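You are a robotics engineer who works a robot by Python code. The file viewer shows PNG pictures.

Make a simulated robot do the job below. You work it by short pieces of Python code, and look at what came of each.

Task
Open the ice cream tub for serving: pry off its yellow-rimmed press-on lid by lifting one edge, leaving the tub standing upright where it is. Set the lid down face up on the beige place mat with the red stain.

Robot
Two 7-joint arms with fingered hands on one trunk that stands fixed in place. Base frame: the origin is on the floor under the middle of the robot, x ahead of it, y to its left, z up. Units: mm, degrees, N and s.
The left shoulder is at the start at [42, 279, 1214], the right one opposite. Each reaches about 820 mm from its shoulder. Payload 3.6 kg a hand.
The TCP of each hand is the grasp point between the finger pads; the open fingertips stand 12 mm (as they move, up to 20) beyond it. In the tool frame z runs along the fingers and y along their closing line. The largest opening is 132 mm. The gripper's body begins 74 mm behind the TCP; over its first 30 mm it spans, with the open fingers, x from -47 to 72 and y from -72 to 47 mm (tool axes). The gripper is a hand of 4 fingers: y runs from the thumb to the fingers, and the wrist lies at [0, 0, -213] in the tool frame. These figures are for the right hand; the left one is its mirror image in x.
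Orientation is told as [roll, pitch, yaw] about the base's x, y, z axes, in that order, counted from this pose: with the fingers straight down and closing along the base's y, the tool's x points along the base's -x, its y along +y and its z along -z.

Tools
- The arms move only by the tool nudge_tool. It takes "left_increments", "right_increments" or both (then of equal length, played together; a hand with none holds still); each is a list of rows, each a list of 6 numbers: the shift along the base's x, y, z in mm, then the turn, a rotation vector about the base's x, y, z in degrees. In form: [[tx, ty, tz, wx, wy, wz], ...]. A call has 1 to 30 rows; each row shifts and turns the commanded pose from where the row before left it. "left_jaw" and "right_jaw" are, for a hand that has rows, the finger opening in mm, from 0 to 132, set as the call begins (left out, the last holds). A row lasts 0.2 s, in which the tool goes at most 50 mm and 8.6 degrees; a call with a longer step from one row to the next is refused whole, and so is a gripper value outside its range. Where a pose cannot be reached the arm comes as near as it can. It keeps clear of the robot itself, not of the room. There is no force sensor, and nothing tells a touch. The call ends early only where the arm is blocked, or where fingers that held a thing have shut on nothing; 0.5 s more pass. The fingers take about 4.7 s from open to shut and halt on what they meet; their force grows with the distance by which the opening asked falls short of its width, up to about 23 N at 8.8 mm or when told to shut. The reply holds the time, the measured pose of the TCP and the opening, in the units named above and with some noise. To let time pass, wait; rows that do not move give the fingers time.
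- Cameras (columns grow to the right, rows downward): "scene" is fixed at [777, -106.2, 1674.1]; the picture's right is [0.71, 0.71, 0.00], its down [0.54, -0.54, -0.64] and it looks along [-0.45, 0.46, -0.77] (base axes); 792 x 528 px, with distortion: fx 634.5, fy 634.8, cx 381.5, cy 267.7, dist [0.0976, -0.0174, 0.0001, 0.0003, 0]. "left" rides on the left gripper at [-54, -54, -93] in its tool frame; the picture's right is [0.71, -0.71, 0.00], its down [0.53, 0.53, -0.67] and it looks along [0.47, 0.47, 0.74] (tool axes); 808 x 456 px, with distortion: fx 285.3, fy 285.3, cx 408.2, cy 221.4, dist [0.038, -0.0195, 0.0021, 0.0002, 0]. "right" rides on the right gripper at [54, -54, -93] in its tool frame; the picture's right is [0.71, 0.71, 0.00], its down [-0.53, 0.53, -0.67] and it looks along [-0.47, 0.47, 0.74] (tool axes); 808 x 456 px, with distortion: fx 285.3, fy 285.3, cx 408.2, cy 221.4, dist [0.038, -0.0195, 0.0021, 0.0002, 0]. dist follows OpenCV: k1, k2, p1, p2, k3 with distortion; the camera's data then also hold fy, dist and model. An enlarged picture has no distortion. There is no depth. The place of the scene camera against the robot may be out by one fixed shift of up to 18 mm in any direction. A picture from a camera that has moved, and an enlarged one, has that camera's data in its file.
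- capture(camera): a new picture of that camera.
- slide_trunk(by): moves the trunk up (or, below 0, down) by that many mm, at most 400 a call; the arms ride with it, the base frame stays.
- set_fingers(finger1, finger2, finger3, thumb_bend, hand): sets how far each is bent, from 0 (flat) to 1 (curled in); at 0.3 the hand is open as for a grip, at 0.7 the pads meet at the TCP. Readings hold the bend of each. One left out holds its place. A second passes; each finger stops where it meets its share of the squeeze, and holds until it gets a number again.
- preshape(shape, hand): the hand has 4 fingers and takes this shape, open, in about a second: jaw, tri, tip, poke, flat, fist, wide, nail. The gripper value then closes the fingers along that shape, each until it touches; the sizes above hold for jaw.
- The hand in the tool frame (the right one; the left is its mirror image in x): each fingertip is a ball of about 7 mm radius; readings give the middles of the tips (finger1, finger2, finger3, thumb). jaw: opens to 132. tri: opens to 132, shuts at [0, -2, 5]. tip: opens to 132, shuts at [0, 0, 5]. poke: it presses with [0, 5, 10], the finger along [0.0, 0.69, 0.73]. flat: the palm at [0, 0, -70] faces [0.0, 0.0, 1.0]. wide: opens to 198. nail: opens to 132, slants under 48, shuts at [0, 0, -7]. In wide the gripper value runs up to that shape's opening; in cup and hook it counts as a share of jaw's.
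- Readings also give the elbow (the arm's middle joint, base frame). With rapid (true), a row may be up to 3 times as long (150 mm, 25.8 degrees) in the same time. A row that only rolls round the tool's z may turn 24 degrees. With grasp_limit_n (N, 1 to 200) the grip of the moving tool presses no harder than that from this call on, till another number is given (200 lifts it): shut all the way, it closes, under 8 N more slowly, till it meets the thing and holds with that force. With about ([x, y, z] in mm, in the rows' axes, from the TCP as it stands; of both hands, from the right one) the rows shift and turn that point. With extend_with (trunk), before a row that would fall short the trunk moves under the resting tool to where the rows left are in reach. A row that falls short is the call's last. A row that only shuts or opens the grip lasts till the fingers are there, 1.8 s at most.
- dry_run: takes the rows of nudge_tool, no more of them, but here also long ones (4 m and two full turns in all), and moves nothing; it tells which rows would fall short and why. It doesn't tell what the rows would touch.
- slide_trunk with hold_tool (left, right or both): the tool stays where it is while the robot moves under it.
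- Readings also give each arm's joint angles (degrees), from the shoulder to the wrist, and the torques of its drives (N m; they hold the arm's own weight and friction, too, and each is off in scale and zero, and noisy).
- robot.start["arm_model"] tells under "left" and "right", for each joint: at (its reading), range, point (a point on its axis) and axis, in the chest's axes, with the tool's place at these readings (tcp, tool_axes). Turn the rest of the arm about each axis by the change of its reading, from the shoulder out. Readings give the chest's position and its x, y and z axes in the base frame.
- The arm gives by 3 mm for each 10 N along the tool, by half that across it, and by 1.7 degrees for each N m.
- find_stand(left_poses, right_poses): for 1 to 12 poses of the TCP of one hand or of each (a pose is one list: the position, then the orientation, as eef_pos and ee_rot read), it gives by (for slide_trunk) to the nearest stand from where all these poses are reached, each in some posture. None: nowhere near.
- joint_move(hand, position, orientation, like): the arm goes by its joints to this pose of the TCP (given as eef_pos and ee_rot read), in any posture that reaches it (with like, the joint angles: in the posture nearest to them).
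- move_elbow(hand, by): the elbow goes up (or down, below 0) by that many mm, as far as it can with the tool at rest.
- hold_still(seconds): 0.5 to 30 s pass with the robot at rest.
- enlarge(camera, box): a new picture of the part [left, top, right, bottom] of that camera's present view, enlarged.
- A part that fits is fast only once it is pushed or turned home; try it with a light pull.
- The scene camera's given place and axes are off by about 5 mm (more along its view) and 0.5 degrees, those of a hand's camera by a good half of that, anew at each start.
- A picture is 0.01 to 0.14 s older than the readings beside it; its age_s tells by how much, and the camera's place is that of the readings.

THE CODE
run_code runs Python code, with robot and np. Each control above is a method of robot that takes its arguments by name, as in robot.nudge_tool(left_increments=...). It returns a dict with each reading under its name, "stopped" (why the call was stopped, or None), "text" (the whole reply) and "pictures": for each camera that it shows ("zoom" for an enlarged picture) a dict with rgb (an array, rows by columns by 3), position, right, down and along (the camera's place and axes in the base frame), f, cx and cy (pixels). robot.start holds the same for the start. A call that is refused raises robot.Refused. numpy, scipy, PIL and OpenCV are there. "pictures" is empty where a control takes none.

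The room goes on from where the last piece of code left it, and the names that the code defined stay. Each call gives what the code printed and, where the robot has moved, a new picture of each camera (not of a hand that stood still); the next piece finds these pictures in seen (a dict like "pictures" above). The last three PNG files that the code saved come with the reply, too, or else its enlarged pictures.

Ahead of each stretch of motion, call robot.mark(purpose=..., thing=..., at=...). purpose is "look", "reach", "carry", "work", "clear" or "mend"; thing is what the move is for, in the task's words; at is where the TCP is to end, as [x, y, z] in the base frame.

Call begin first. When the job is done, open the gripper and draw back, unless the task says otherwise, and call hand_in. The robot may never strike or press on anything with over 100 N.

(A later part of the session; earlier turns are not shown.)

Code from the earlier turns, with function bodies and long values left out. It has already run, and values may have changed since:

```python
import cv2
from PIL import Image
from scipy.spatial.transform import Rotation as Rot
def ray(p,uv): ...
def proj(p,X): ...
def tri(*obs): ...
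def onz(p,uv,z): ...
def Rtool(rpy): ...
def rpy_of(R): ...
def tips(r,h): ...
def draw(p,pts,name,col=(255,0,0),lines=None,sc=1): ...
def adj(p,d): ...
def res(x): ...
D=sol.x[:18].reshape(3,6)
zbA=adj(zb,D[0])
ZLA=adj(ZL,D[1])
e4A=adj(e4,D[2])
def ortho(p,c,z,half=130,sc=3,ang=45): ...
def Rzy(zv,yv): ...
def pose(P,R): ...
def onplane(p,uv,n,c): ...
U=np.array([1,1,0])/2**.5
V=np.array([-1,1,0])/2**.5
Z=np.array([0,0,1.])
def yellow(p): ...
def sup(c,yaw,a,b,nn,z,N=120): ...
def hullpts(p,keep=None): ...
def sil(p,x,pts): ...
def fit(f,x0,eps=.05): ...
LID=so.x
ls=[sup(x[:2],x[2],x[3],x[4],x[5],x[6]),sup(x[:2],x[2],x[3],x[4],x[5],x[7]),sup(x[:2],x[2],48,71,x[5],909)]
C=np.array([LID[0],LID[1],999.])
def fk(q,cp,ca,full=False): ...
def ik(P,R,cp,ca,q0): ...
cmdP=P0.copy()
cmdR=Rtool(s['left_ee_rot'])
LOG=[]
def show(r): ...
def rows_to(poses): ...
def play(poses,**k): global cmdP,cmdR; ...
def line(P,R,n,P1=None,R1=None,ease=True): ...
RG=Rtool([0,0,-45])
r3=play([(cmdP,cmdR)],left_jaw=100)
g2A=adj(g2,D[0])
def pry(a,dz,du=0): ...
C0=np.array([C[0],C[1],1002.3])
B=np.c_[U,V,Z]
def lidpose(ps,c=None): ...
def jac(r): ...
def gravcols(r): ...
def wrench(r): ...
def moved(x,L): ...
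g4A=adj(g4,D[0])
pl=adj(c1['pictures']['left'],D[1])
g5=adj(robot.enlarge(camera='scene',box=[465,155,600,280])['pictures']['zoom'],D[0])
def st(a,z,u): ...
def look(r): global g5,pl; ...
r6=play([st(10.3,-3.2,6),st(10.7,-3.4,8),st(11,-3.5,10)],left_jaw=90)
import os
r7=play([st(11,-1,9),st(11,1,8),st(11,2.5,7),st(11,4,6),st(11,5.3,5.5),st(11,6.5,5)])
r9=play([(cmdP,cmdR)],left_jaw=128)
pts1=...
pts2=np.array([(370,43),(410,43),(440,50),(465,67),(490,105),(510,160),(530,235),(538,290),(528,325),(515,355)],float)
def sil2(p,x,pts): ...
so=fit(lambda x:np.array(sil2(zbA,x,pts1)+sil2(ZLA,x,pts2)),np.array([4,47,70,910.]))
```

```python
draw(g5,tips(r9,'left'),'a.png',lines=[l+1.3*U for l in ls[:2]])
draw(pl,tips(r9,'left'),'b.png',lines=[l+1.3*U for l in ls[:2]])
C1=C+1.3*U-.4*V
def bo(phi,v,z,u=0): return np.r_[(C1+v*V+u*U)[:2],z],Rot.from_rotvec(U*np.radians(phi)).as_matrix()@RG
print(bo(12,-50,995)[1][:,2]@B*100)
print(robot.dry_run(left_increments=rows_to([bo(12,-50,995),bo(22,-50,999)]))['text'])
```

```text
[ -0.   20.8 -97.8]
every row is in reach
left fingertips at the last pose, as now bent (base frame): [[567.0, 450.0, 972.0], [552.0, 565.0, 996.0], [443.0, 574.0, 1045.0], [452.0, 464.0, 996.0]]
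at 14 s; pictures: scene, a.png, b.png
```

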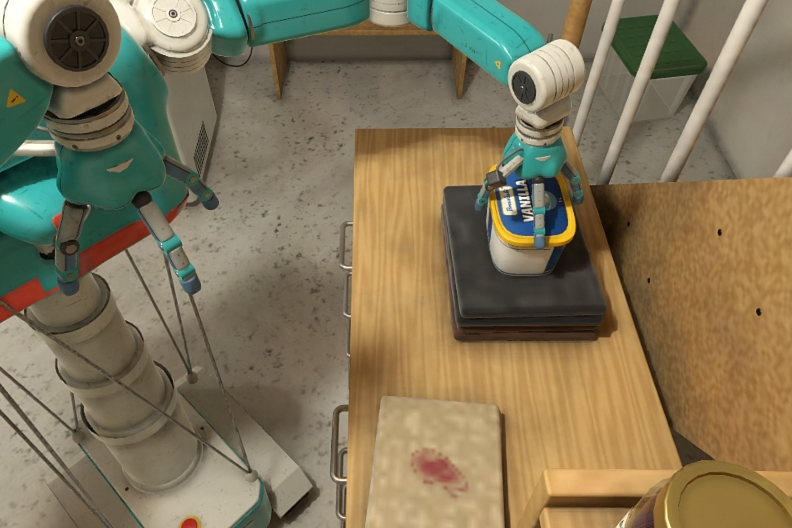

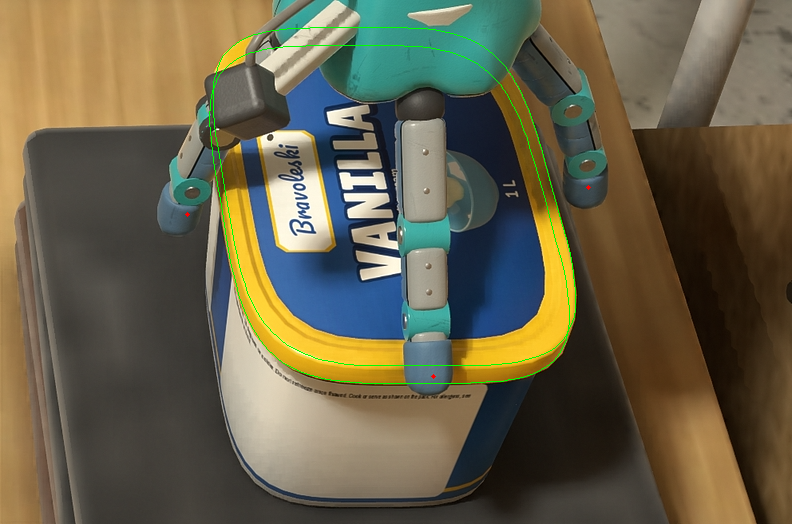

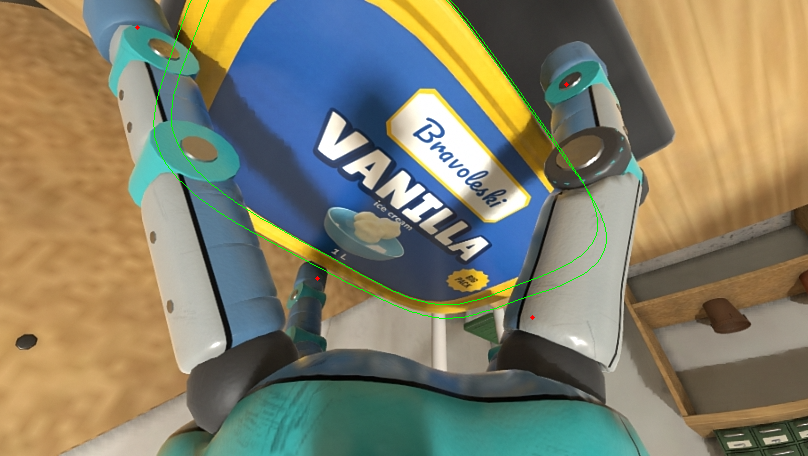

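```python
Pb,Rb=bo(12,-51,992.5,1)
robot.mark(purpose='reach',thing='near edge of the yellow-rimmed lid',at=[float(a) for a in Pb])
r10=play(line(Pb,Rb,6))
r11=play([(cmdP,cmdR)],left_jaw=92)
look(r11);print((tips(r11,'left')-C1*[1,1,0])@B)
```

```text
stopped None t 16.1
  eef_pos [506.0, 512.2, 995.1]
  ee_rot [-0.1, 12.2, -44.9]
  width 129.2
  bend [0.06, 0.31, 0.05, 0.31]
  fingertips [[-93.6, -0.1, -8.4], [0.4, 71.3, 5.2], [96.3, -0.8, -8.8], [0.2, -70.6, 5.1]]
  joint angles [65.3, 66.7, -57.0, 66.2, -99.8, 101.6, -123.4]
  joint torques [18.85, 6.67, 4.06, 0.73, -0.17, 0.21, 0.07]
  cmd [505.4 513.  992.5] [  0.  12. -45.]
stopped None t 17.4
  eef_pos [505.7, 513.7, 994.5]
  ee_rot [-0.4, 12.0, -44.9]
  width 102.5
  bend [0.16, 0.4, 0.14, 0.38]
  fingertips [[-85.9, 0.5, -2.8], [-0.9, 56.0, 5.9], [87.5, -0.4, -3.4], [0.4, -59.0, 6.1]]
  joint angles [65.3, 66.6, -57.0, 65.9, -99.7, 101.6, -123.6]
  joint torques [19.07, 7.45, 4.29, 0.4, -0.51, 0.42, 0.1]
  cmd [505.4 513.  992.5] [  0.  12. -45.]
('Fu 3.3 Fz 1.8 Mv 0.41', [0.29, -0.2, -0.05, -0.23, 0.01, 0.03, 0.12])
hand (array([ 0.5,  0.7, -0.5, -0.4, -0.5, -0.5]), [45]) scene (array([-0.3,  3.5, -0.8,  0. , -1.1, -0.1]), [33])
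[[   2.4 -135.3  979.4]
 [  57.7  -50.2  988.2]
 [   1.2   34.2 1016. ]
 [ -57.3  -49.2  989. ]]
at 17 s; pictures: scene, left, a.png
```

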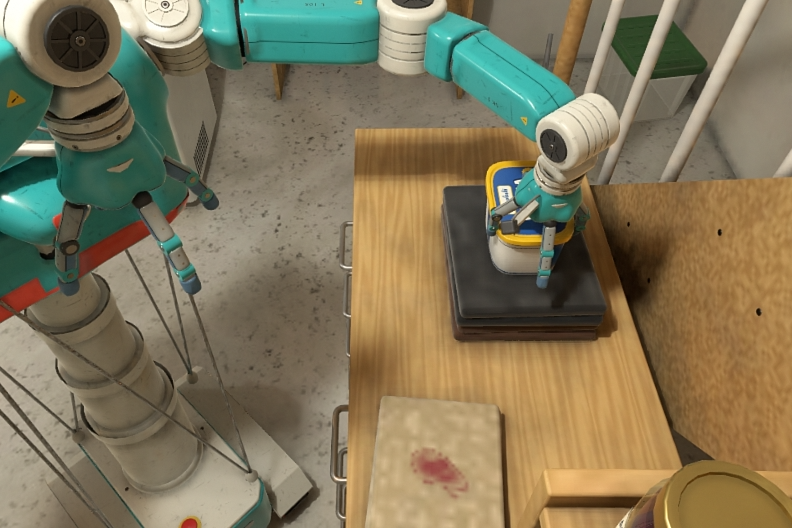

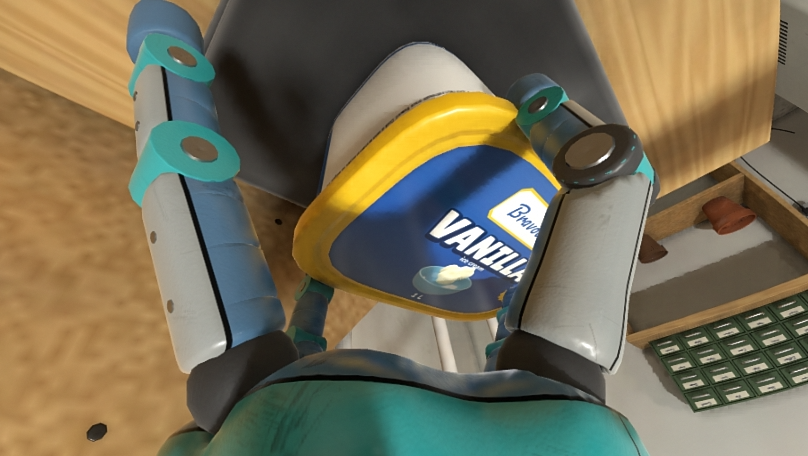

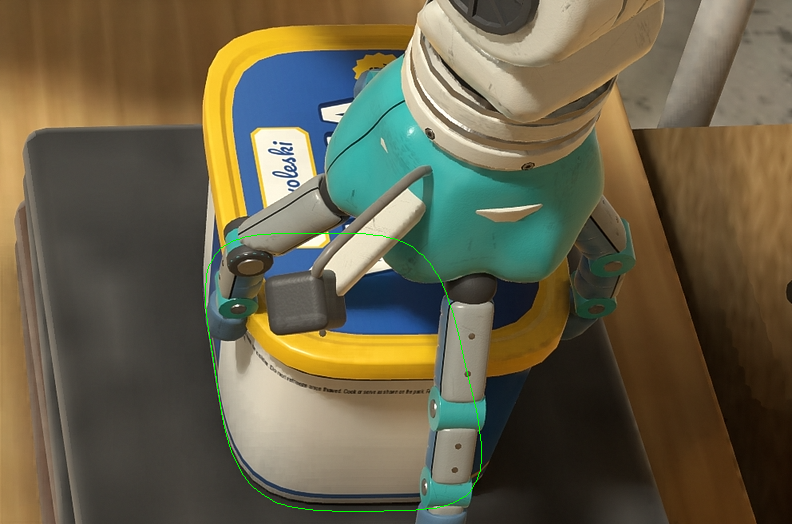

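```python
k1=adj(robot.enlarge(camera='scene',box=[478,200,530,245])['pictures']['zoom'],D[0])
k2=adj(robot.enlarge(camera='scene',box=[552,200,604,245])['pictures']['zoom'],D[0])
k3=adj(robot.enlarge(camera='left',box=[450,55,610,165])['pictures']['zoom'],D[1])
T=tips(r11,'left')
draw(k1,T,'a.png');draw(k2,T,'b.png');draw(k3,T,'c.png')
```

```text
at 17 s; pictures: a.png, b.png, c.png
```

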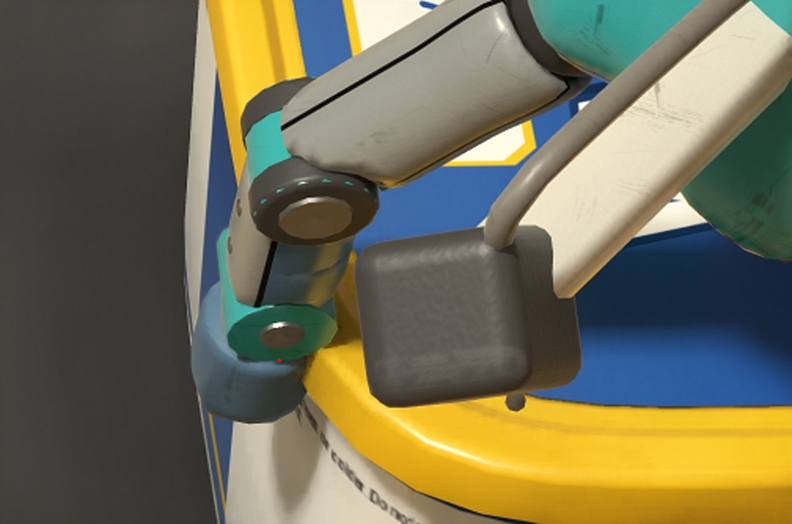

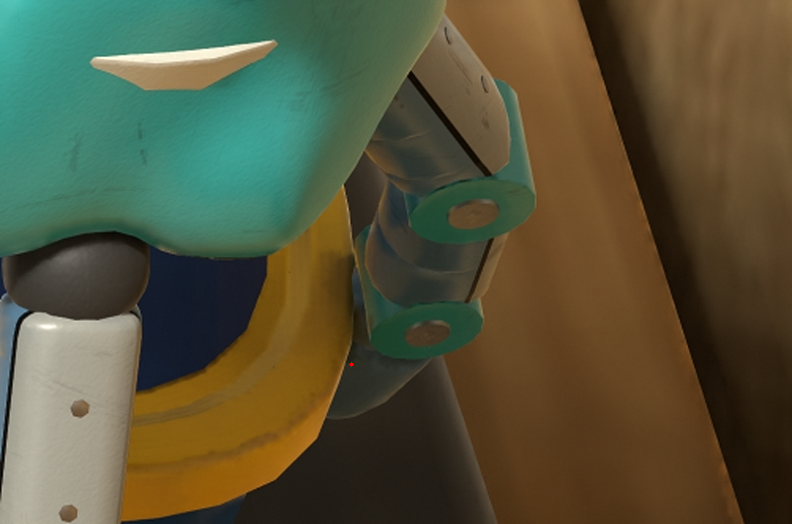

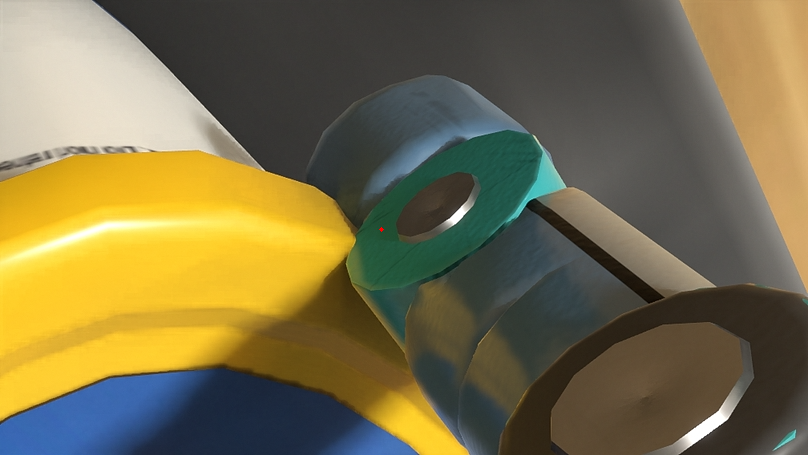

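```python
Pt=np.array(r11['left_eef_pos']);Rt=Rtool(r11['left_ee_rot']);xa=Rt[:,0]
for nm,p,uv,of in [('f2 pip',k2,(473,214),-9),('f2 dip',k2,(428,333),-8),('f2 tip',k2,(357,366),0),('th pip',k1,(314,216),-10),('th dip',k1,(283,335),-8),('th tip',k1,(252,372),0),('th dip h',k3,(437,208),-8),('th pip h',k3,(642,392),-10)]:
    X=onplane(p,uv,xa,xa@Pt+of);print(nm,(X-Pt)@Rt,(X-C1*[1,1,0])@B)
T=tips(r3,'left');Pt3=np.array(r3['left_eef_pos']);Rt3=Rtool(r3['left_ee_rot']);xa=Rt3[:,0]
for nm,uv,of in [('f2 pip',(577,82),-9),('f2 dip',(573,144),-8),('th pip',(209,82),-10),('th dip',(190,146),-8)]:
    X=onplane(g2A,uv,xa,xa@Pt3+of);print('r3',nm,(X-Pt3)@Rt3)
draw(pl,None,'a.png',lines=[moved(np.array([.5,.7,-.5,-.4,-.5,-.5]),l) for l in ls])
```

```text
f2 pip [ -9.   55.9 -42. ] [  57.9  -68.1 1033.3]
f2 dip [ -8.   59.  -13.3] [  60.8  -61.1 1005.4]
f2 tip [ 0.  57.4  7.8] [ 59.  -48.9 986.5]
th pip [-10.  -64.2 -44.3] [ -62.1  -69.9 1036.2]
th dip [ -8.  -62.6 -13.9] [ -60.8  -61.6 1006.9]
th tip [ -0.  -62.1   8.2] [-60.4 -49.2 986.9]
th dip h [ -8.  -62.1 -11.7] [ -60.2  -61.2 1004.7]
th pip h [-10.  -62.9 -41.5] [ -60.9  -69.3 1033.5]
r3 f2 pip [ -9.   56.9 -43. ]
r3 f2 dip [ -8.   62.7 -13.9]
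r3 th pip [-10.  -64.  -44.2]
r3 th dip [ -8.  -65.9 -13.4]
at 17 s; pictures: a.png
```

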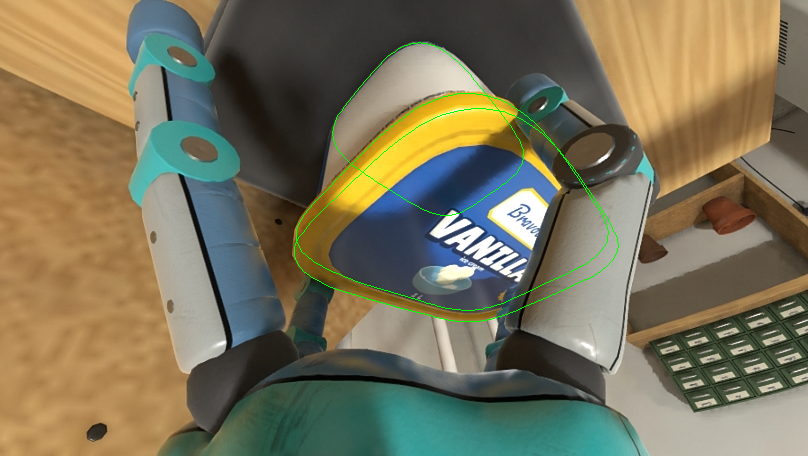

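```python
robot.mark(purpose='reach',thing='near edge of the yellow-rimmed lid',at=[float(a) for a in cmdP])
r12=robot.set_fingers(finger1=0.52,hand='left');show(r12)
look(r12);print((tips(r12,'left')-C1*[1,1,0])@B)
k3=adj(robot.enlarge(camera='left',box=[260,30,600,260])['pictures']['zoom'],D[1]);draw(k3,tips(r12,'left'),'b.png')
```

```text
stopped None t 18.5
  eef_pos [505.9, 514.0, 995.0]
  ee_rot [-0.4, 12.5, -45.0]
  width 61.9
  bend [0.41, 0.43, 0.17, 0.38]
  fingertips [[-53.5, 0.4, 10.5], [0.0, 51.7, 6.3], [85.3, -1.0, -0.8], [-0.2, -56.5, 6.0]]
  joint angles [65.5, 66.4, -57.2, 65.7, -100.0, 101.9, -123.8]
  joint torques [18.38, 7.4, 4.23, 0.82, -0.04, 0.07, 0.16]
('Fu 1.8 Fz -0.7 Mv 0.26', [0.73, 0.63, 0.52, -0.04, 0.29, -0.34, 0.15])
hand (array([ 0.3,  4.6,  4.4, -0.5, -3.9,  1.4]), [43]) scene (array([-0.5,  7.7,  4.2, -0.2, -4.1,  1.7]), [43])
[[   2.4 -100.6  973.2]
 [  53.7  -49.2  988.5]
 [   1.1   32.5 1014.3]
 [ -54.5  -49.6  989.5]]
at 19 s; pictures: scene, left, a.png, b.png
```

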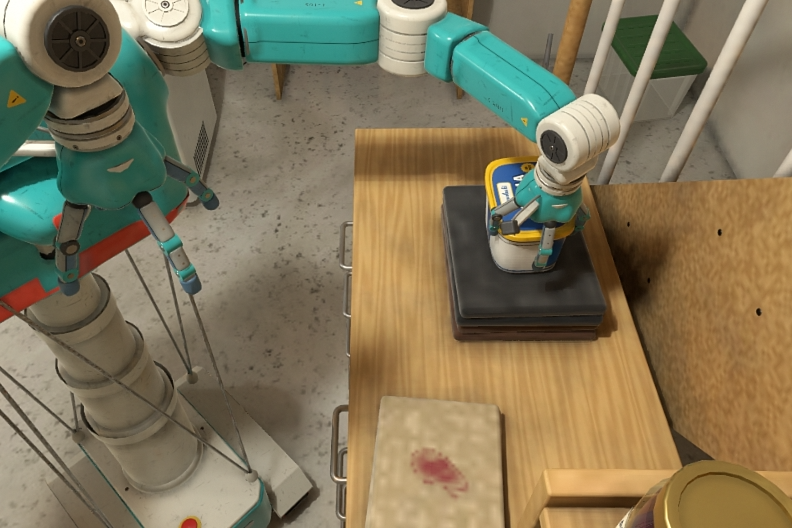

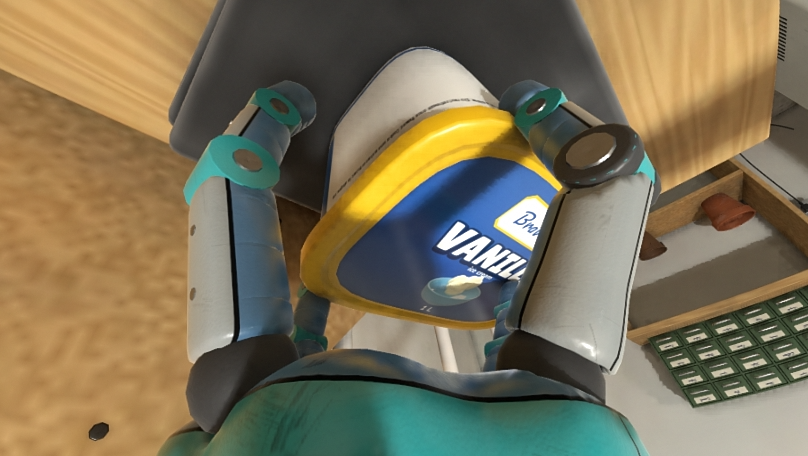

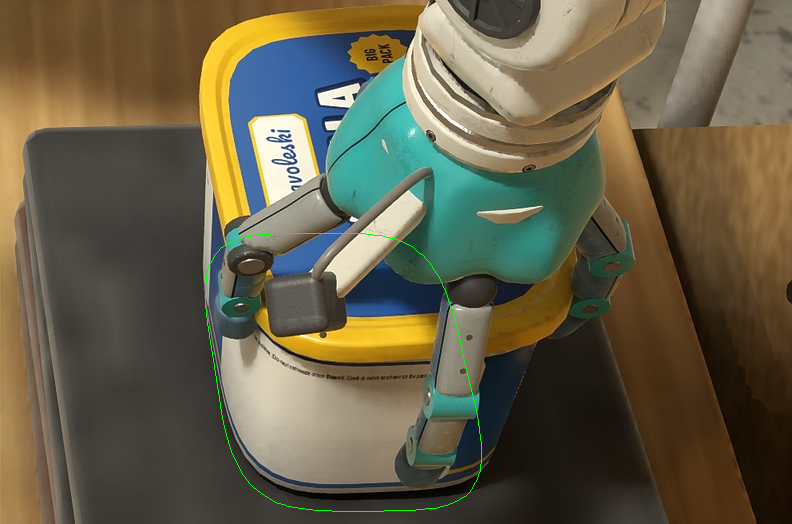

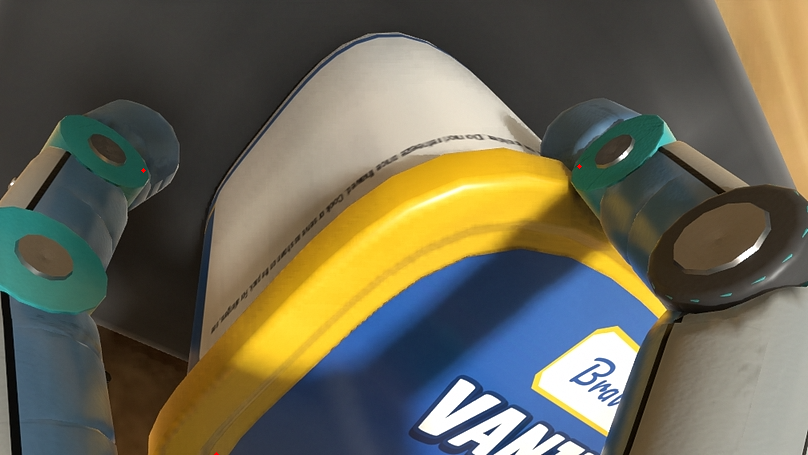

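```python
k1=adj(robot.enlarge(camera='scene',box=[478,200,530,245])['pictures']['zoom'],D[0])
k2=adj(robot.enlarge(camera='scene',box=[520,200,610,280])['pictures']['zoom'],D[0])
k3=adj(robot.enlarge(camera='left',box=[450,55,610,165])['pictures']['zoom'],D[1])
k4=adj(robot.enlarge(camera='left',box=[290,100,600,340])['pictures']['zoom'],D[1])
x=lidpose([k4])[0];print(x)
T=tips(r12,'left')
wall=[sup(LID[:2],45,54.3,81.4,4,994.6),sup(LID[:2],45,49.7,72.5,4,912.8)]
def intub(x,P): return ((P-C0)@B-x[:3])@Rot.from_rotvec(np.radians(x[3:])).as_matrix()+[0,0,1002.3]
print(intub(x,T))
print(r12['text'])
draw(k1,T,'a.png');draw(k2,T,'b.png',lines=[moved(x,l) for l in ls[:2]+wall[1:]]);draw(k3,T,'c.png')
```

```text
[ 0.2  4.6  4.5 -0.5 -3.8  1.4]
[[  -1.4 -105.4  967.7]
 [  52.1  -55.4  980. ]
 [   3.4   27.3 1009.8]
 [ -55.8  -53.2  988.2]]
time_s: 18.5
left_eef_pos: [505.9, 514.0, 995.0]
left_ee_rot: [-0.4, 12.5, -45.0]
left_width: 61.9
left_shape: fingers
left_bend: [0.41, 0.43, 0.17, 0.38]
left_fingertips: [[-53.5, 0.4, 10.5], [0.0, 51.7, 6.3], [85.3, -1.0, -0.8], [-0.2, -56.5, 6.0]]
left_joint angles: [65.5, 66.4, -57.2, 65.7, -100.0, 101.9, -123.8]
left_joint torques: [18.38, 7.4, 4.23, 0.82, -0.04, 0.07, 0.16]
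left_elbow: [249.7, 512.9, 1198.2]
right_eef_pos: [352.4, 38.6, 1227.5]
right_ee_rot: [0.0, 0.1, 0.1]
right_width: 131.8
right_shape: jaw
right_bend: [0.3, 0.3, 0.3, 0.3]
right_fingertips: [[72.0, 0.3, 4.7], [-0.3, 72.0, 5.1], [-71.9, 0.5, 5.2], [0.3, -72.2, 4.8]]
right_joint angles: [107.1, 17.7, -49.8, 82.2, 103.8, -113.7, 2.9]
right_joint torques: [12.69, 4.66, 6.38, -0.25, 0.08, 0.19, -0.07]
right_elbow: [340.2, -223.4, 1325.5]
trunk travel left (down, up): [-477.0, 198.0]
chest position: [4.3, 0.0, 1200.0]
chest axes: [[0.9999, 0.0, -0.0155], [0.0, 1.0, -0.0001], [0.0155, 0.0001, 0.9999]]
at 19 s; pictures: a.png, b.png, c.png
```

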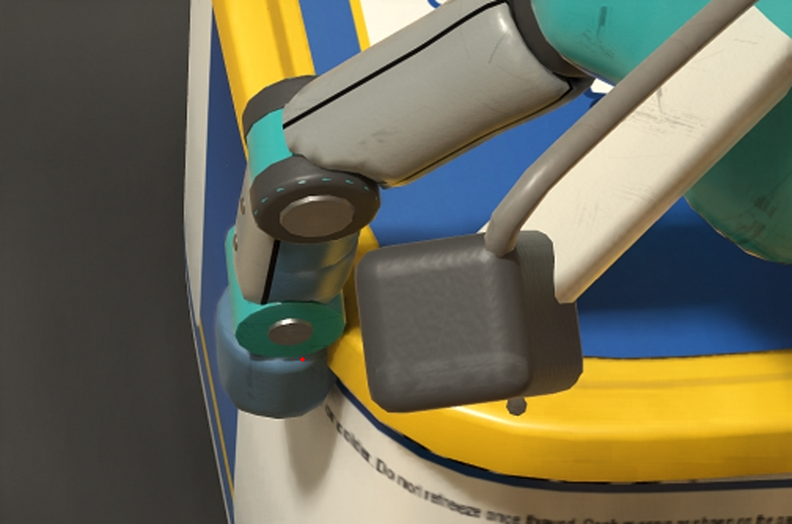

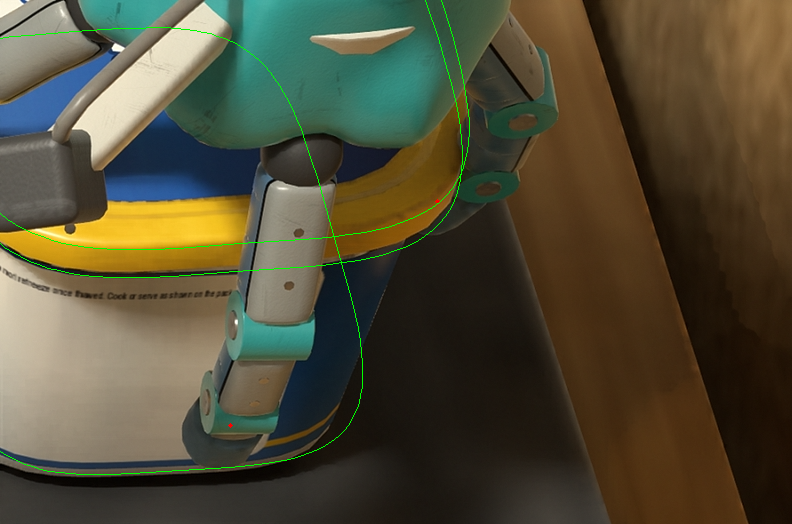

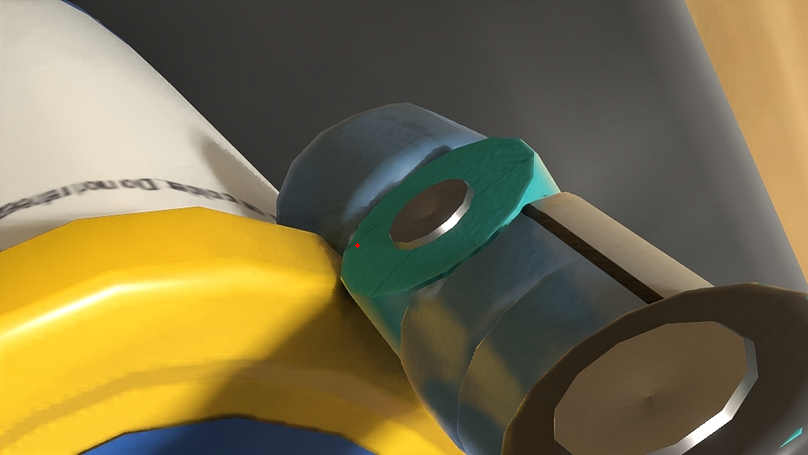

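```python
k5=adj(robot.enlarge(camera='scene',box=[475,205,590,285])['pictures']['zoom'],D[0])
draw(k5,None,'a.png');draw(zbA,None,'b.png');draw(k4,None,'c.png',lines=[moved(x,l) for l in ls[:2]+wall[1:]])
```

```text
at 19 s; pictures: a.png, b.png, c.png
```

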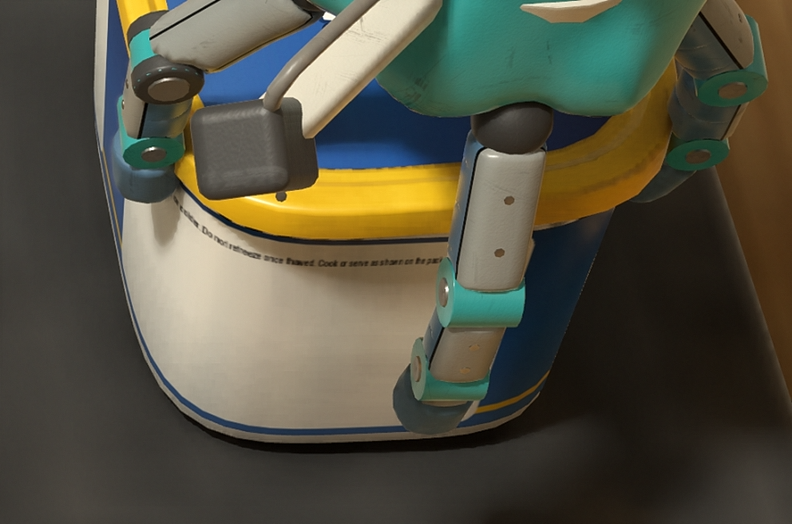

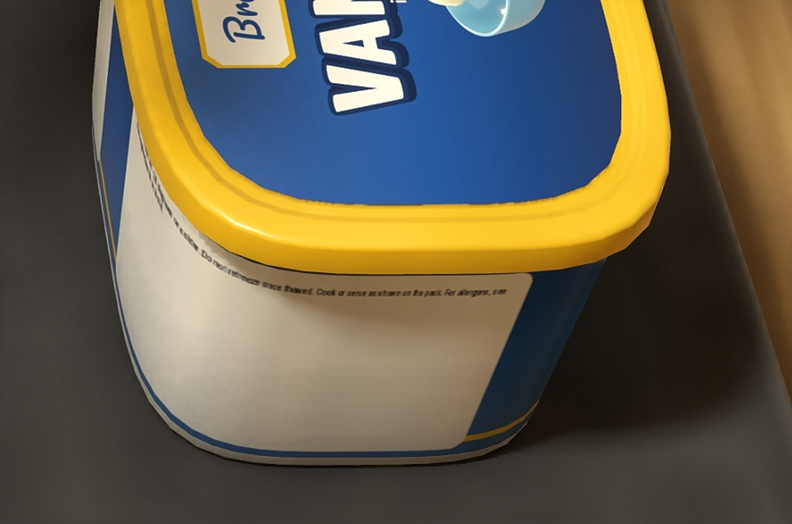

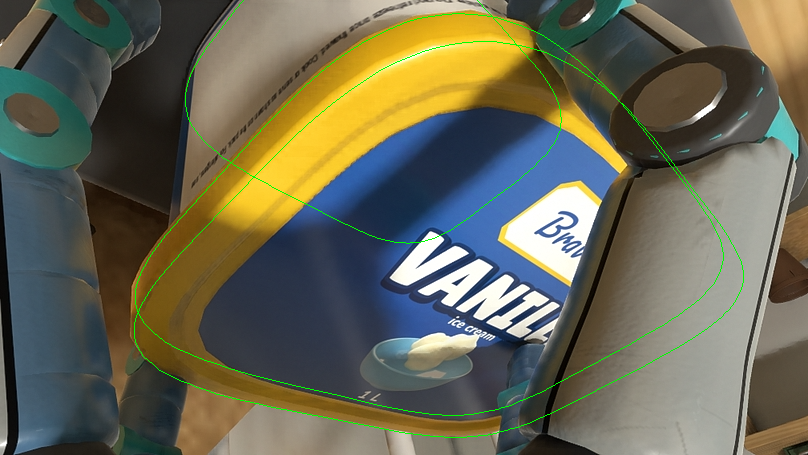

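```python
from scipy.ndimage import map_coordinates,gaussian_filter
def wallpt(t,zz):
    f=(zz-912.8)/(994.6-912.8);a=49.7+4.6*f;b=72.5+8.9*f
    c,sn=np.cos(t),np.sin(t);r=((c/a)**4+(sn/b)**4)**-.25
    return C0*[1,1,0]+np.stack([r*c,r*sn,zz+0*r],-1)@B.T
tt,zz=np.meshgrid(np.radians(np.linspace(200,310,880)),np.linspace(998,908,450))
WP=wallpt(tt,zz).reshape(-1,3)
def unwrap(p,x):
    m=proj(p,moved(x,WP)).reshape(*tt.shape,2).astype(np.float32)
    return cv2.remap(np.ascontiguousarray(p['rgb'].astype(np.uint8)),m[...,0],m[...,1],cv2.INTER_LINEAR)
def hp(p,sg):
    g=np.log(p['rgb'][...,0].astype(float)+25);return gaussian_filter(g,sg)-gaussian_filter(g,sg*3+2)
def tubpose(p,x0,ok):
    t,z_=np.meshgrid(np.radians(np.linspace(225,298,260)),np.r_[np.arange(911,926,.6),np.arange(978,987,.4)])
    P=wallpt(t,z_).reshape(-1,3);P=P[ok(proj(p,moved(x0,P)))];x=x0.copy()
    for sg in (5,2.5,1.2):
        a=map_coordinates(hp(zbA,sg),proj(zbA,P)[:,::-1].T,order=1);I=hp(p,sg)
        f=lambda x:np.r_[map_coordinates(I,proj(p,moved(x,P))[:,::-1].T,order=1)-a,.15*(x-x0)[:2]]
        so=fit(f,x,.02);x=so.x
    return x,np.std(so.fun)/np.std(a)
xt,e=tubpose(k5,x,lambda q:~((q[:,0]>385)&(q[:,0]<497)&(q[:,1]>280))&~((q[:,0]>432)&(q[:,0]<545)&(q[:,1]<340))&~((q[:,0]<190)&(q[:,1]<215)))
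print('lid',x,'tub',xt,e)
x4=np.array([-4.4,-.3,3.5,0,-3.85,.15]);print('closed test',x4,tubpose(g4A,x4,lambda q:~((q[:,0]>380)&(q[:,0]<475)&(q[:,1]<265))))
Image.fromarray(np.vstack([unwrap(zbA,np.zeros(6))[:130],unwrap(k5,xt)[:130],unwrap(k5,x)[:130],unwrap(zbA,np.zeros(6))[-100:],unwrap(k5,xt)[-100:]])).save('a.png')
for nm,q in [('near',[0,-85]),('far',[0,85]),('-u',[-58,0]),('+u',[58,0])]:
    P=C0+q[0]*U+q[1]*V;print(nm,(moved(x,P[None])-moved(xt,P[None]))@B)
```

```text
lid [ 0.2  4.6  4.5 -0.5 -3.8  1.4] tub [-1.5  5.7  2.5 -1.5 -2.   0.9] 0.501894598367126
closed test [-4.4 -0.3  3.5  0.  -3.9  0.1] (array([-3.9,  1.1,  1.8, -0.2, -3.7,  0.1]), np.float64(0.3488590262216144))
near [[ 2.5 -1.1  0.5]]
far [[ 1.  -1.1  3.5]]
-u [[ 1.9 -1.6  0.2]]
+u [[ 1.7 -0.6  3.8]]
at 19 s; pictures: a.png
```

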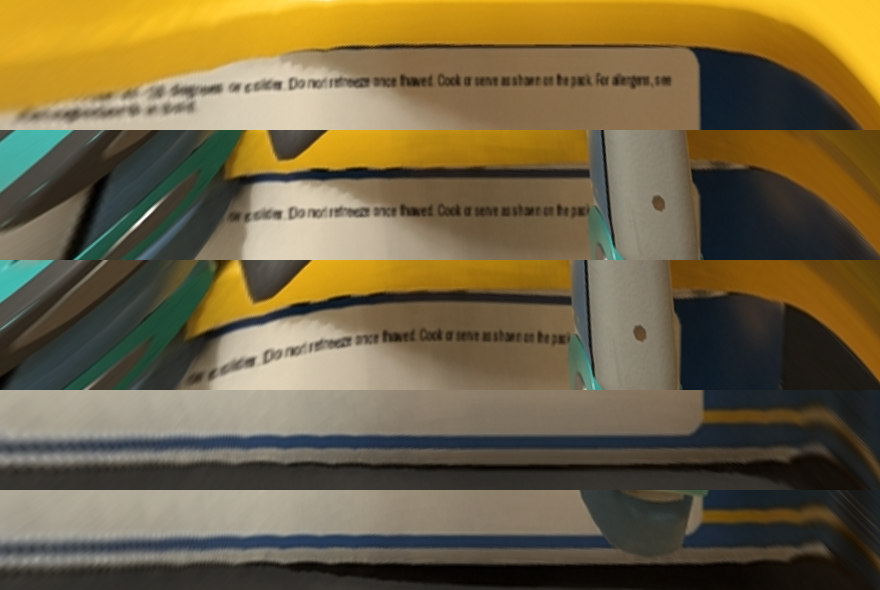

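```python
robot.mark(purpose='reach',thing='loosened yellow-rimmed lid',at=[float(a) for a in bo(0,5,1004)[0]])
r13=robot.preshape(shape='tip',hand='left');show(r13)
look(r13);print((tips(r13,'left')-C1*[1,1,0])@B)
k4=adj(robot.enlarge(camera='left',box=[290,100,600,340])['pictures']['zoom'],D[1])
x=lidpose([k4])[0]
k5=adj(robot.enlarge(camera='scene',box=[475,205,590,285])['pictures']['zoom'],D[0]);draw(k5,None,'b.png')
xt,e=tubpose(k5,np.r_[x[:2],0,0,0,x[5]],lambda q:~((q[:,0]>425)&(q[:,0]<560))&~((q[:,0]<190)&(q[:,1]<215)))
print('lid',x,'tub',xt,e)
```

```text
stopped None t 19.4
  eef_pos [504.9, 512.8, 993.6]
  ee_rot [-0.1, 12.0, -45.0]
  width 122.2
  bend [0.34, 0.33, 0.15, 0.33]
  fingertips [[-65.3, -0.3, 7.2], [0.2, 66.9, 5.9], [86.2, 0.0, -0.4], [-0.4, -67.9, 5.8]]
  joint angles [65.3, 66.7, -57.0, 66.2, -99.9, 101.6, -123.5]
  joint torques [18.06, 7.23, 4.47, 1.21, -0.11, 0.17, 0.12]
('Fu 0.3 Fz 0.0 Mv -0.01', [0.11, 0.5, 0.58, 0.08, 0.21, -0.28, 0.05])
hand (array([ 0.9,  3.8,  3.3, -1.8, -2.2,  0.5]), [32]) scene (array([-0.6,  8.2,  2.2, -1.4, -2.6,  0.6]), [38])
[[   0.2 -113.2  973. ]
 [  67.4  -49.3  987.8]
 [   0.5   33.5 1011.9]
 [ -67.4  -50.   988. ]]
lid [ 1.   4.4  3.1 -1.7 -2.3  0.5] tub [ 0.9 10.3 -7.8 -0.6 -2.8 -2.5] 0.5423585639836896
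at 20 s; pictures: scene, left, a.png, b.png
```

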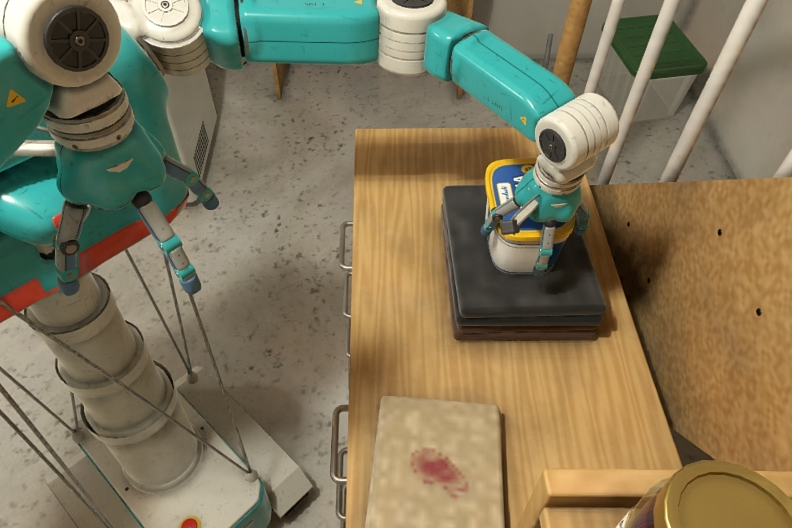

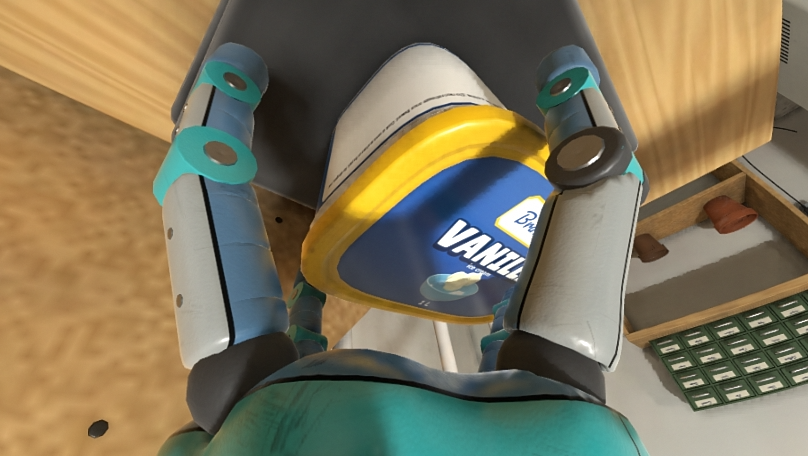

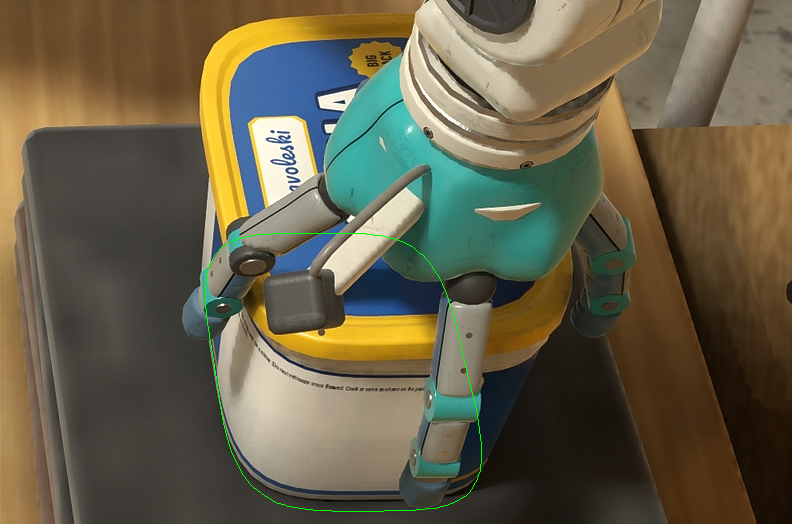

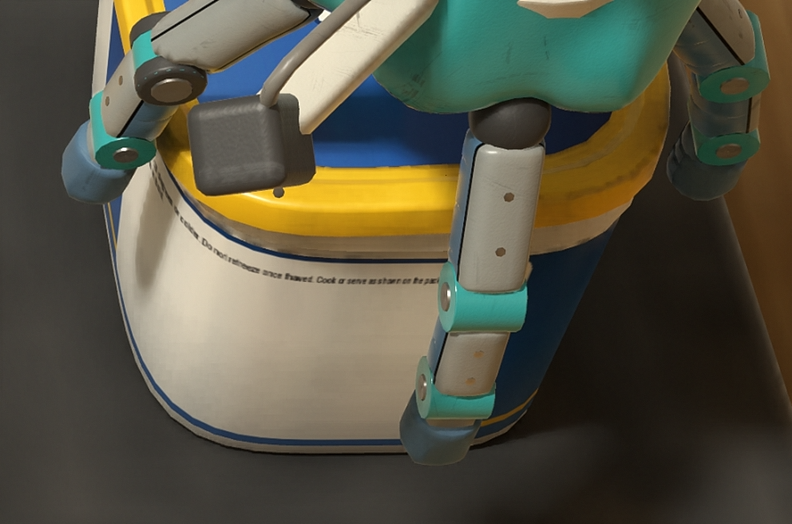

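```python
print(r13['left_shape'])
Pc=C0*[1,1,0]+1.5*U+4.4*V+1004.5*Z
Rc=Rot.from_rotvec(np.radians(B@np.array([-1.7,-2.3,0.5]))).as_matrix()@RG
robot.mark(purpose='reach',thing='loosened yellow-rimmed lid',at=[float(a) for a in Pc])
r14=play([bo(11.5,-50,998,1),bo(9.5,-46,1004,1),bo(7,-39,1008,1)],left_jaw=132)
ft=np.array(r14['left_fingertips'])
if abs(ft[0,0])>93 and abs(ft[2,0])>93:
    r15=play([bo(5,-30,1009,.8),bo(2.5,-17,1009,.6),bo(0,-5,1008,.4),(Pc+1.5*Z-1.5*V,Rc),(Pc,Rc)])
    look(r15);print((tips(r15,'left')-C0*[1,1,0])@B)
```

```text
tip
stopped None t 20.5
  eef_pos [496.8, 521.8, 1009.8]
  ee_rot [-0.1, 7.3, -44.9]
  width 131.0
  bend [0.05, 0.3, 0.04, 0.3]
  fingertips [[-96.3, 0.0, -9.0], [0.3, 71.4, 5.7], [97.1, -0.2, -9.9], [0.8, -71.7, 5.1]]
  joint angles [63.1, 71.7, -53.8, 70.5, -96.2, 99.4, -123.9]
  joint torques [17.45, 6.83, 4.74, 0.37, -0.02, 0.13, -0.02]
  cmd [ 496.9  521.5 1008. ] [  0.   7. -45.]
stopped None t 21.9
  eef_pos [465.1, 551.3, 1005.9]
  ee_rot [2.1, -1.4, -44.5]
  width 131.0
  bend [0.05, 0.3, 0.05, 0.3]
  fingertips [[-96.3, 0.0, -9.0], [0.3, 71.4, 5.7], [96.0, -0.5, -8.2], [0.8, -71.7, 5.1]]
  joint angles [52.3, 83.4, -48.2, 80.6, -89.2, 87.9, -125.2]
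  joint torques [14.87, 8.26, 4.78, 0.17, -0.03, 0.2, 0.0]
  cmd [ 465.4  551.9 1004.5] [  2.3  -1.7 -44.5]
('Fu 2.0 Fz -0.5 Mv 0.54', [0.72, -0.61, 0.07, -0.08, -0.06, 0.09, -0.08])
hand (array([ 1.5,  5.3,  3.4, -1.6, -2.4,  0.5]), [77]) scene (array([-1.3,  5.8,  4.3, -1.5, -2.5,  0.6]), [89])
[[   1.4  -91.9 1017.2]
 [  72.5    5.  1002.8]
 [  -0.7  100.3 1011.7]
 [ -70.6    4.2  998.2]]
at 22 s; pictures: scene, left, a.png
```

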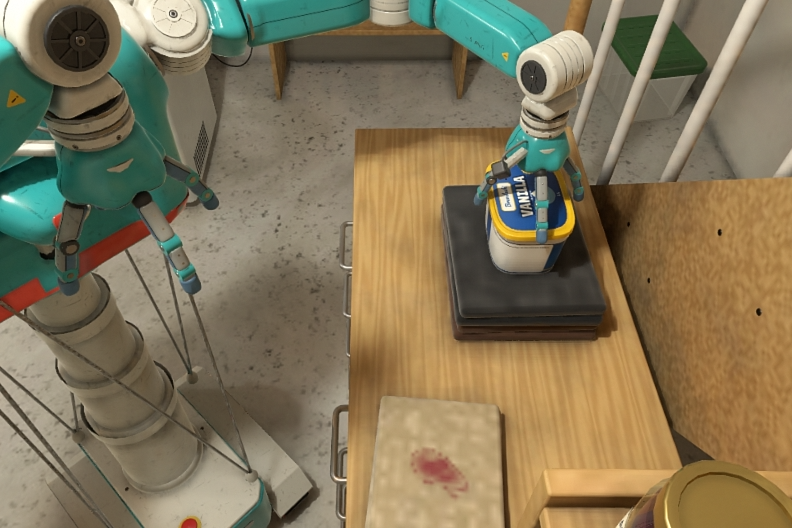

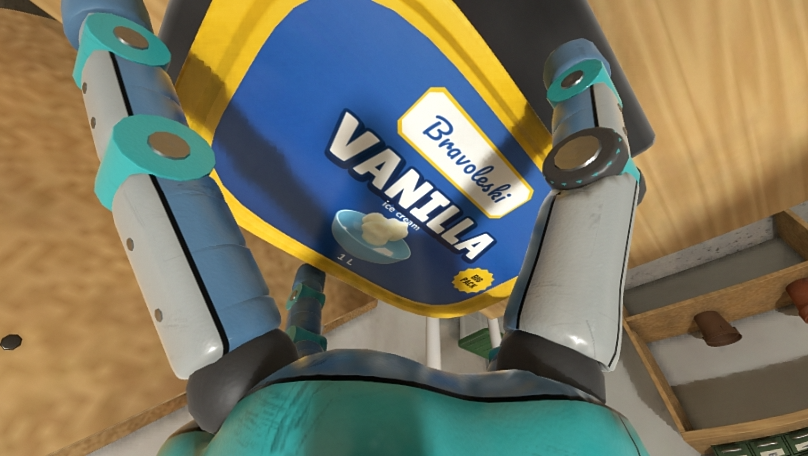

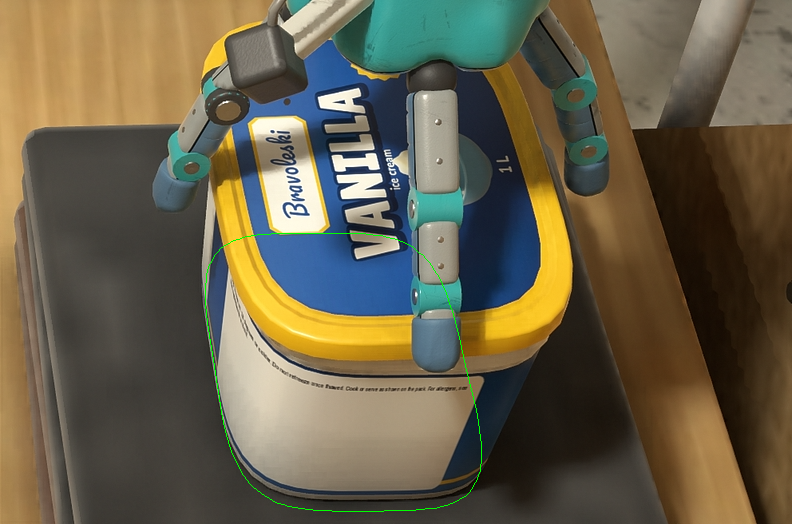

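```python
r16=play([(cmdP,cmdR)],left_jaw=100,grasp_limit_n=10)
H2=Pc-57*U-6*Z
def peel(a,dz):
    Q=Rot.from_rotvec(-V*np.radians(a)).as_matrix();return H2+Q@(Pc-H2)+dz*Z,Q@Rc
if 110<r16['left_width']<119:
    robot.mark(purpose='work',thing='one edge of the yellow-rimmed lid',at=[float(a) for a in peel(9,16)[0]])
    r17=play([peel(2,1),peel(5,2),peel(8,4),peel(9,9),peel(9,16)])
    look(r17)
```

```text
stopped None t 23.0
  eef_pos [466.4, 551.0, 1005.8]
  ee_rot [2.1, -1.4, -44.5]
  width 117.5
  bend [0.12, 0.36, 0.11, 0.34]
  fingertips [[-89.9, 0.5, -3.5], [0.0, 62.6, 6.4], [91.2, -0.7, -4.9], [-0.2, -65.2, 5.7]]
  joint angles [52.4, 83.4, -48.3, 80.5, -89.2, 88.1, -125.3]
  joint torques [14.71, 8.15, 4.45, 0.64, 0.05, 0.1, 0.14]
  cmd [ 465.4  551.9 1004.5] [  2.3  -1.7 -44.5]
stopped None t 24.4
  eef_pos [464.0, 550.9, 1030.7]
  ee_rot [11.2, -1.4, -44.8]
  width 115.8
  bend [0.13, 0.36, 0.14, 0.35]
  fingertips [[-89.9, 0.5, -3.5], [0.0, 62.6, 6.4], [88.0, 0.1, -2.9], [-0.2, -65.2, 5.7]]
  joint angles [51.3, 88.8, -47.0, 91.0, -94.1, 83.8, -118.8]
  joint torques [12.72, 8.76, 4.88, 0.34, -0.09, 0.02, 0.06]
  cmd [ 464.2  550.7 1029.3] [ 11.3  -1.8 -44.8]
('Fu 0.2 Fz -0.7 Mv 0.30', [-0.43, 0.27, 0.01, 0.02, 0.01, -0.02, -0.01])
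hand (array([ -1.5,   8.3,  27.2,  -3.3, -11.4,  -0.2]), [69]) scene (array([ -3.3,   6.1,  29.3,  -3.2, -11.6,  -0.1]), [51])
at 24 s; pictures: scene, left, a.png
```

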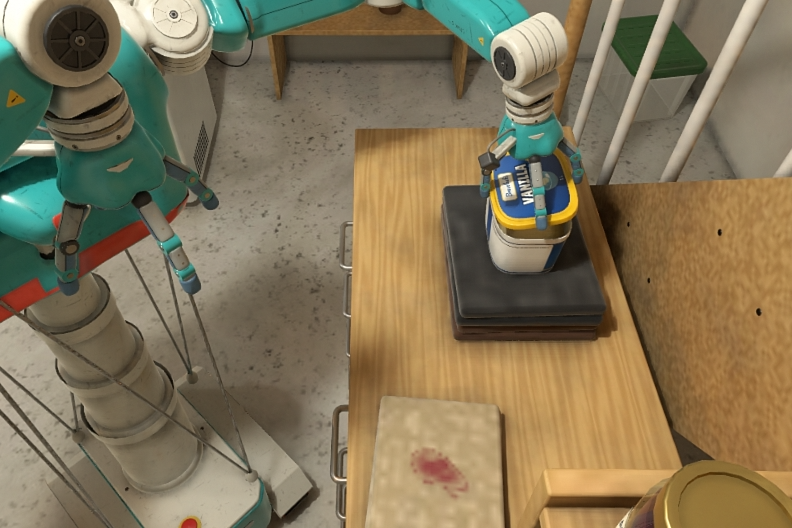

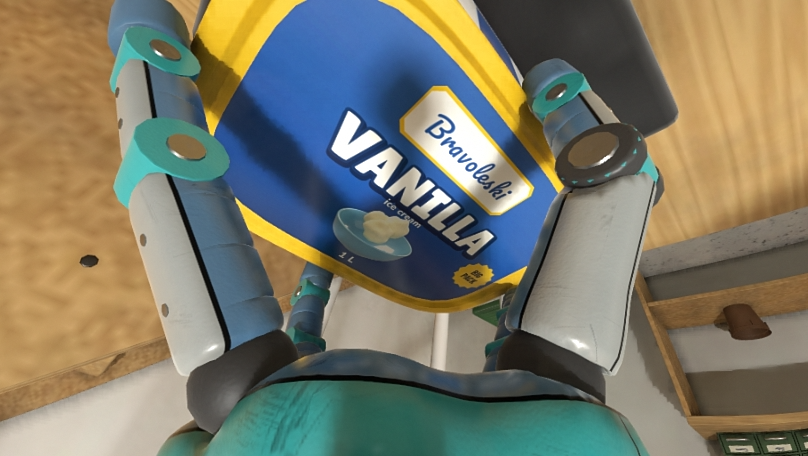

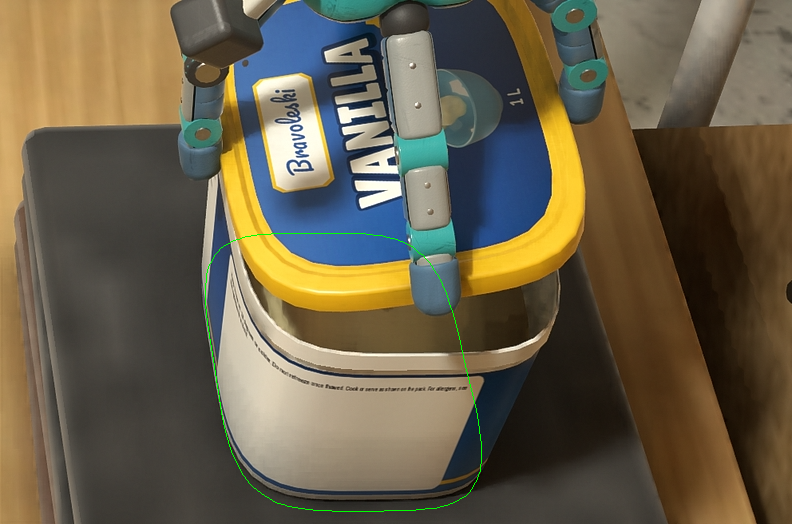

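```python
from scipy.interpolate import CubicSpline
RM=Rot.from_rotvec(Z*np.radians(-4.3)).as_matrix()@Rot.from_rotvec(U*np.radians(1.2)).as_matrix()@RG
PM=568*U-297*V
W=np.array([cmdP,cmdP-30*V-6*U+Z*22,670*U-70*V+1058*Z,610*U-200*V+1030*Z,574*U-282*V+962*Z,PM+905*Z])
d=np.r_[0,np.cumsum(np.linalg.norm(np.diff(W,axis=0),axis=1))];cs=CubicSpline(d,W)
n=17;ts=np.arange(1,n+1)/n;ts=ts*ts*(3-2*ts)
Rs=[q[1] for q in line(PM,RM,9)]+[RM]*8
path=[(cs(t*d[-1]),R) for t,R in zip(ts,Rs)]
dr=robot.dry_run(left_increments=rows_to(path+[(PM+872*Z,RM)]))['text'];print(dr)
if dr.startswith('every row'):
    robot.mark(purpose='carry',thing='lid to the beige place mat with the red stain',at=[float(a) for a in PM+874*Z])
    r18=play(path)
    m1=adj(robot.enlarge(camera='scene',box=[320,370,560,528])['pictures']['zoom'],D[0])
    MC=np.array([onz(e4A,uv,862) for uv in [(108,75),(655,110),(608,409),(152,381)]])
    pl=adj(robot.capture(camera='left')['pictures']['left'],D[1])
    draw(m1,tips(r18,'left'),'a.png',lines=[MC]);draw(pl,None,'b.png',lines=[np.vstack([np.linspace(MC[i],MC[(i+1)%4],20) for i in range(4)])])
    m2=adj(robot.enlarge(camera='right',box=[280,130,480,290])['pictures']['zoom'],D[2]);draw(m2,tips(r18,'left'),'c.png')
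```

```text
every row is in reach
left fingertips at the last pose, as now bent (base frame): [[670.0, 123.0, 876.0], [659.0, 233.0, 868.0], [554.0, 258.0, 879.0], [562.0, 149.0, 868.0]]
stopped None t 28.3
  eef_pos [611.8, 191.5, 906.2]
  ee_rot [0.0, 1.3, -49.6]
  width 115.8
  bend [0.13, 0.36, 0.14, 0.35]
  fingertips [[-89.9, 0.5, -3.5], [0.0, 62.6, 6.4], [88.0, 0.1, -2.9], [-0.2, -65.2, 5.7]]
  joint angles [76.0, 22.8, -63.0, 38.8, -104.5, 86.5, -110.7]
  joint torques [23.45, 5.11, 2.74, 1.74, -0.05, 0.12, 0.07]
  cmd [611.6 191.6 905. ] [ -0.    1.2 -49.3]
at 28 s; pictures: scene, left, a.png, b.png, c.png
```

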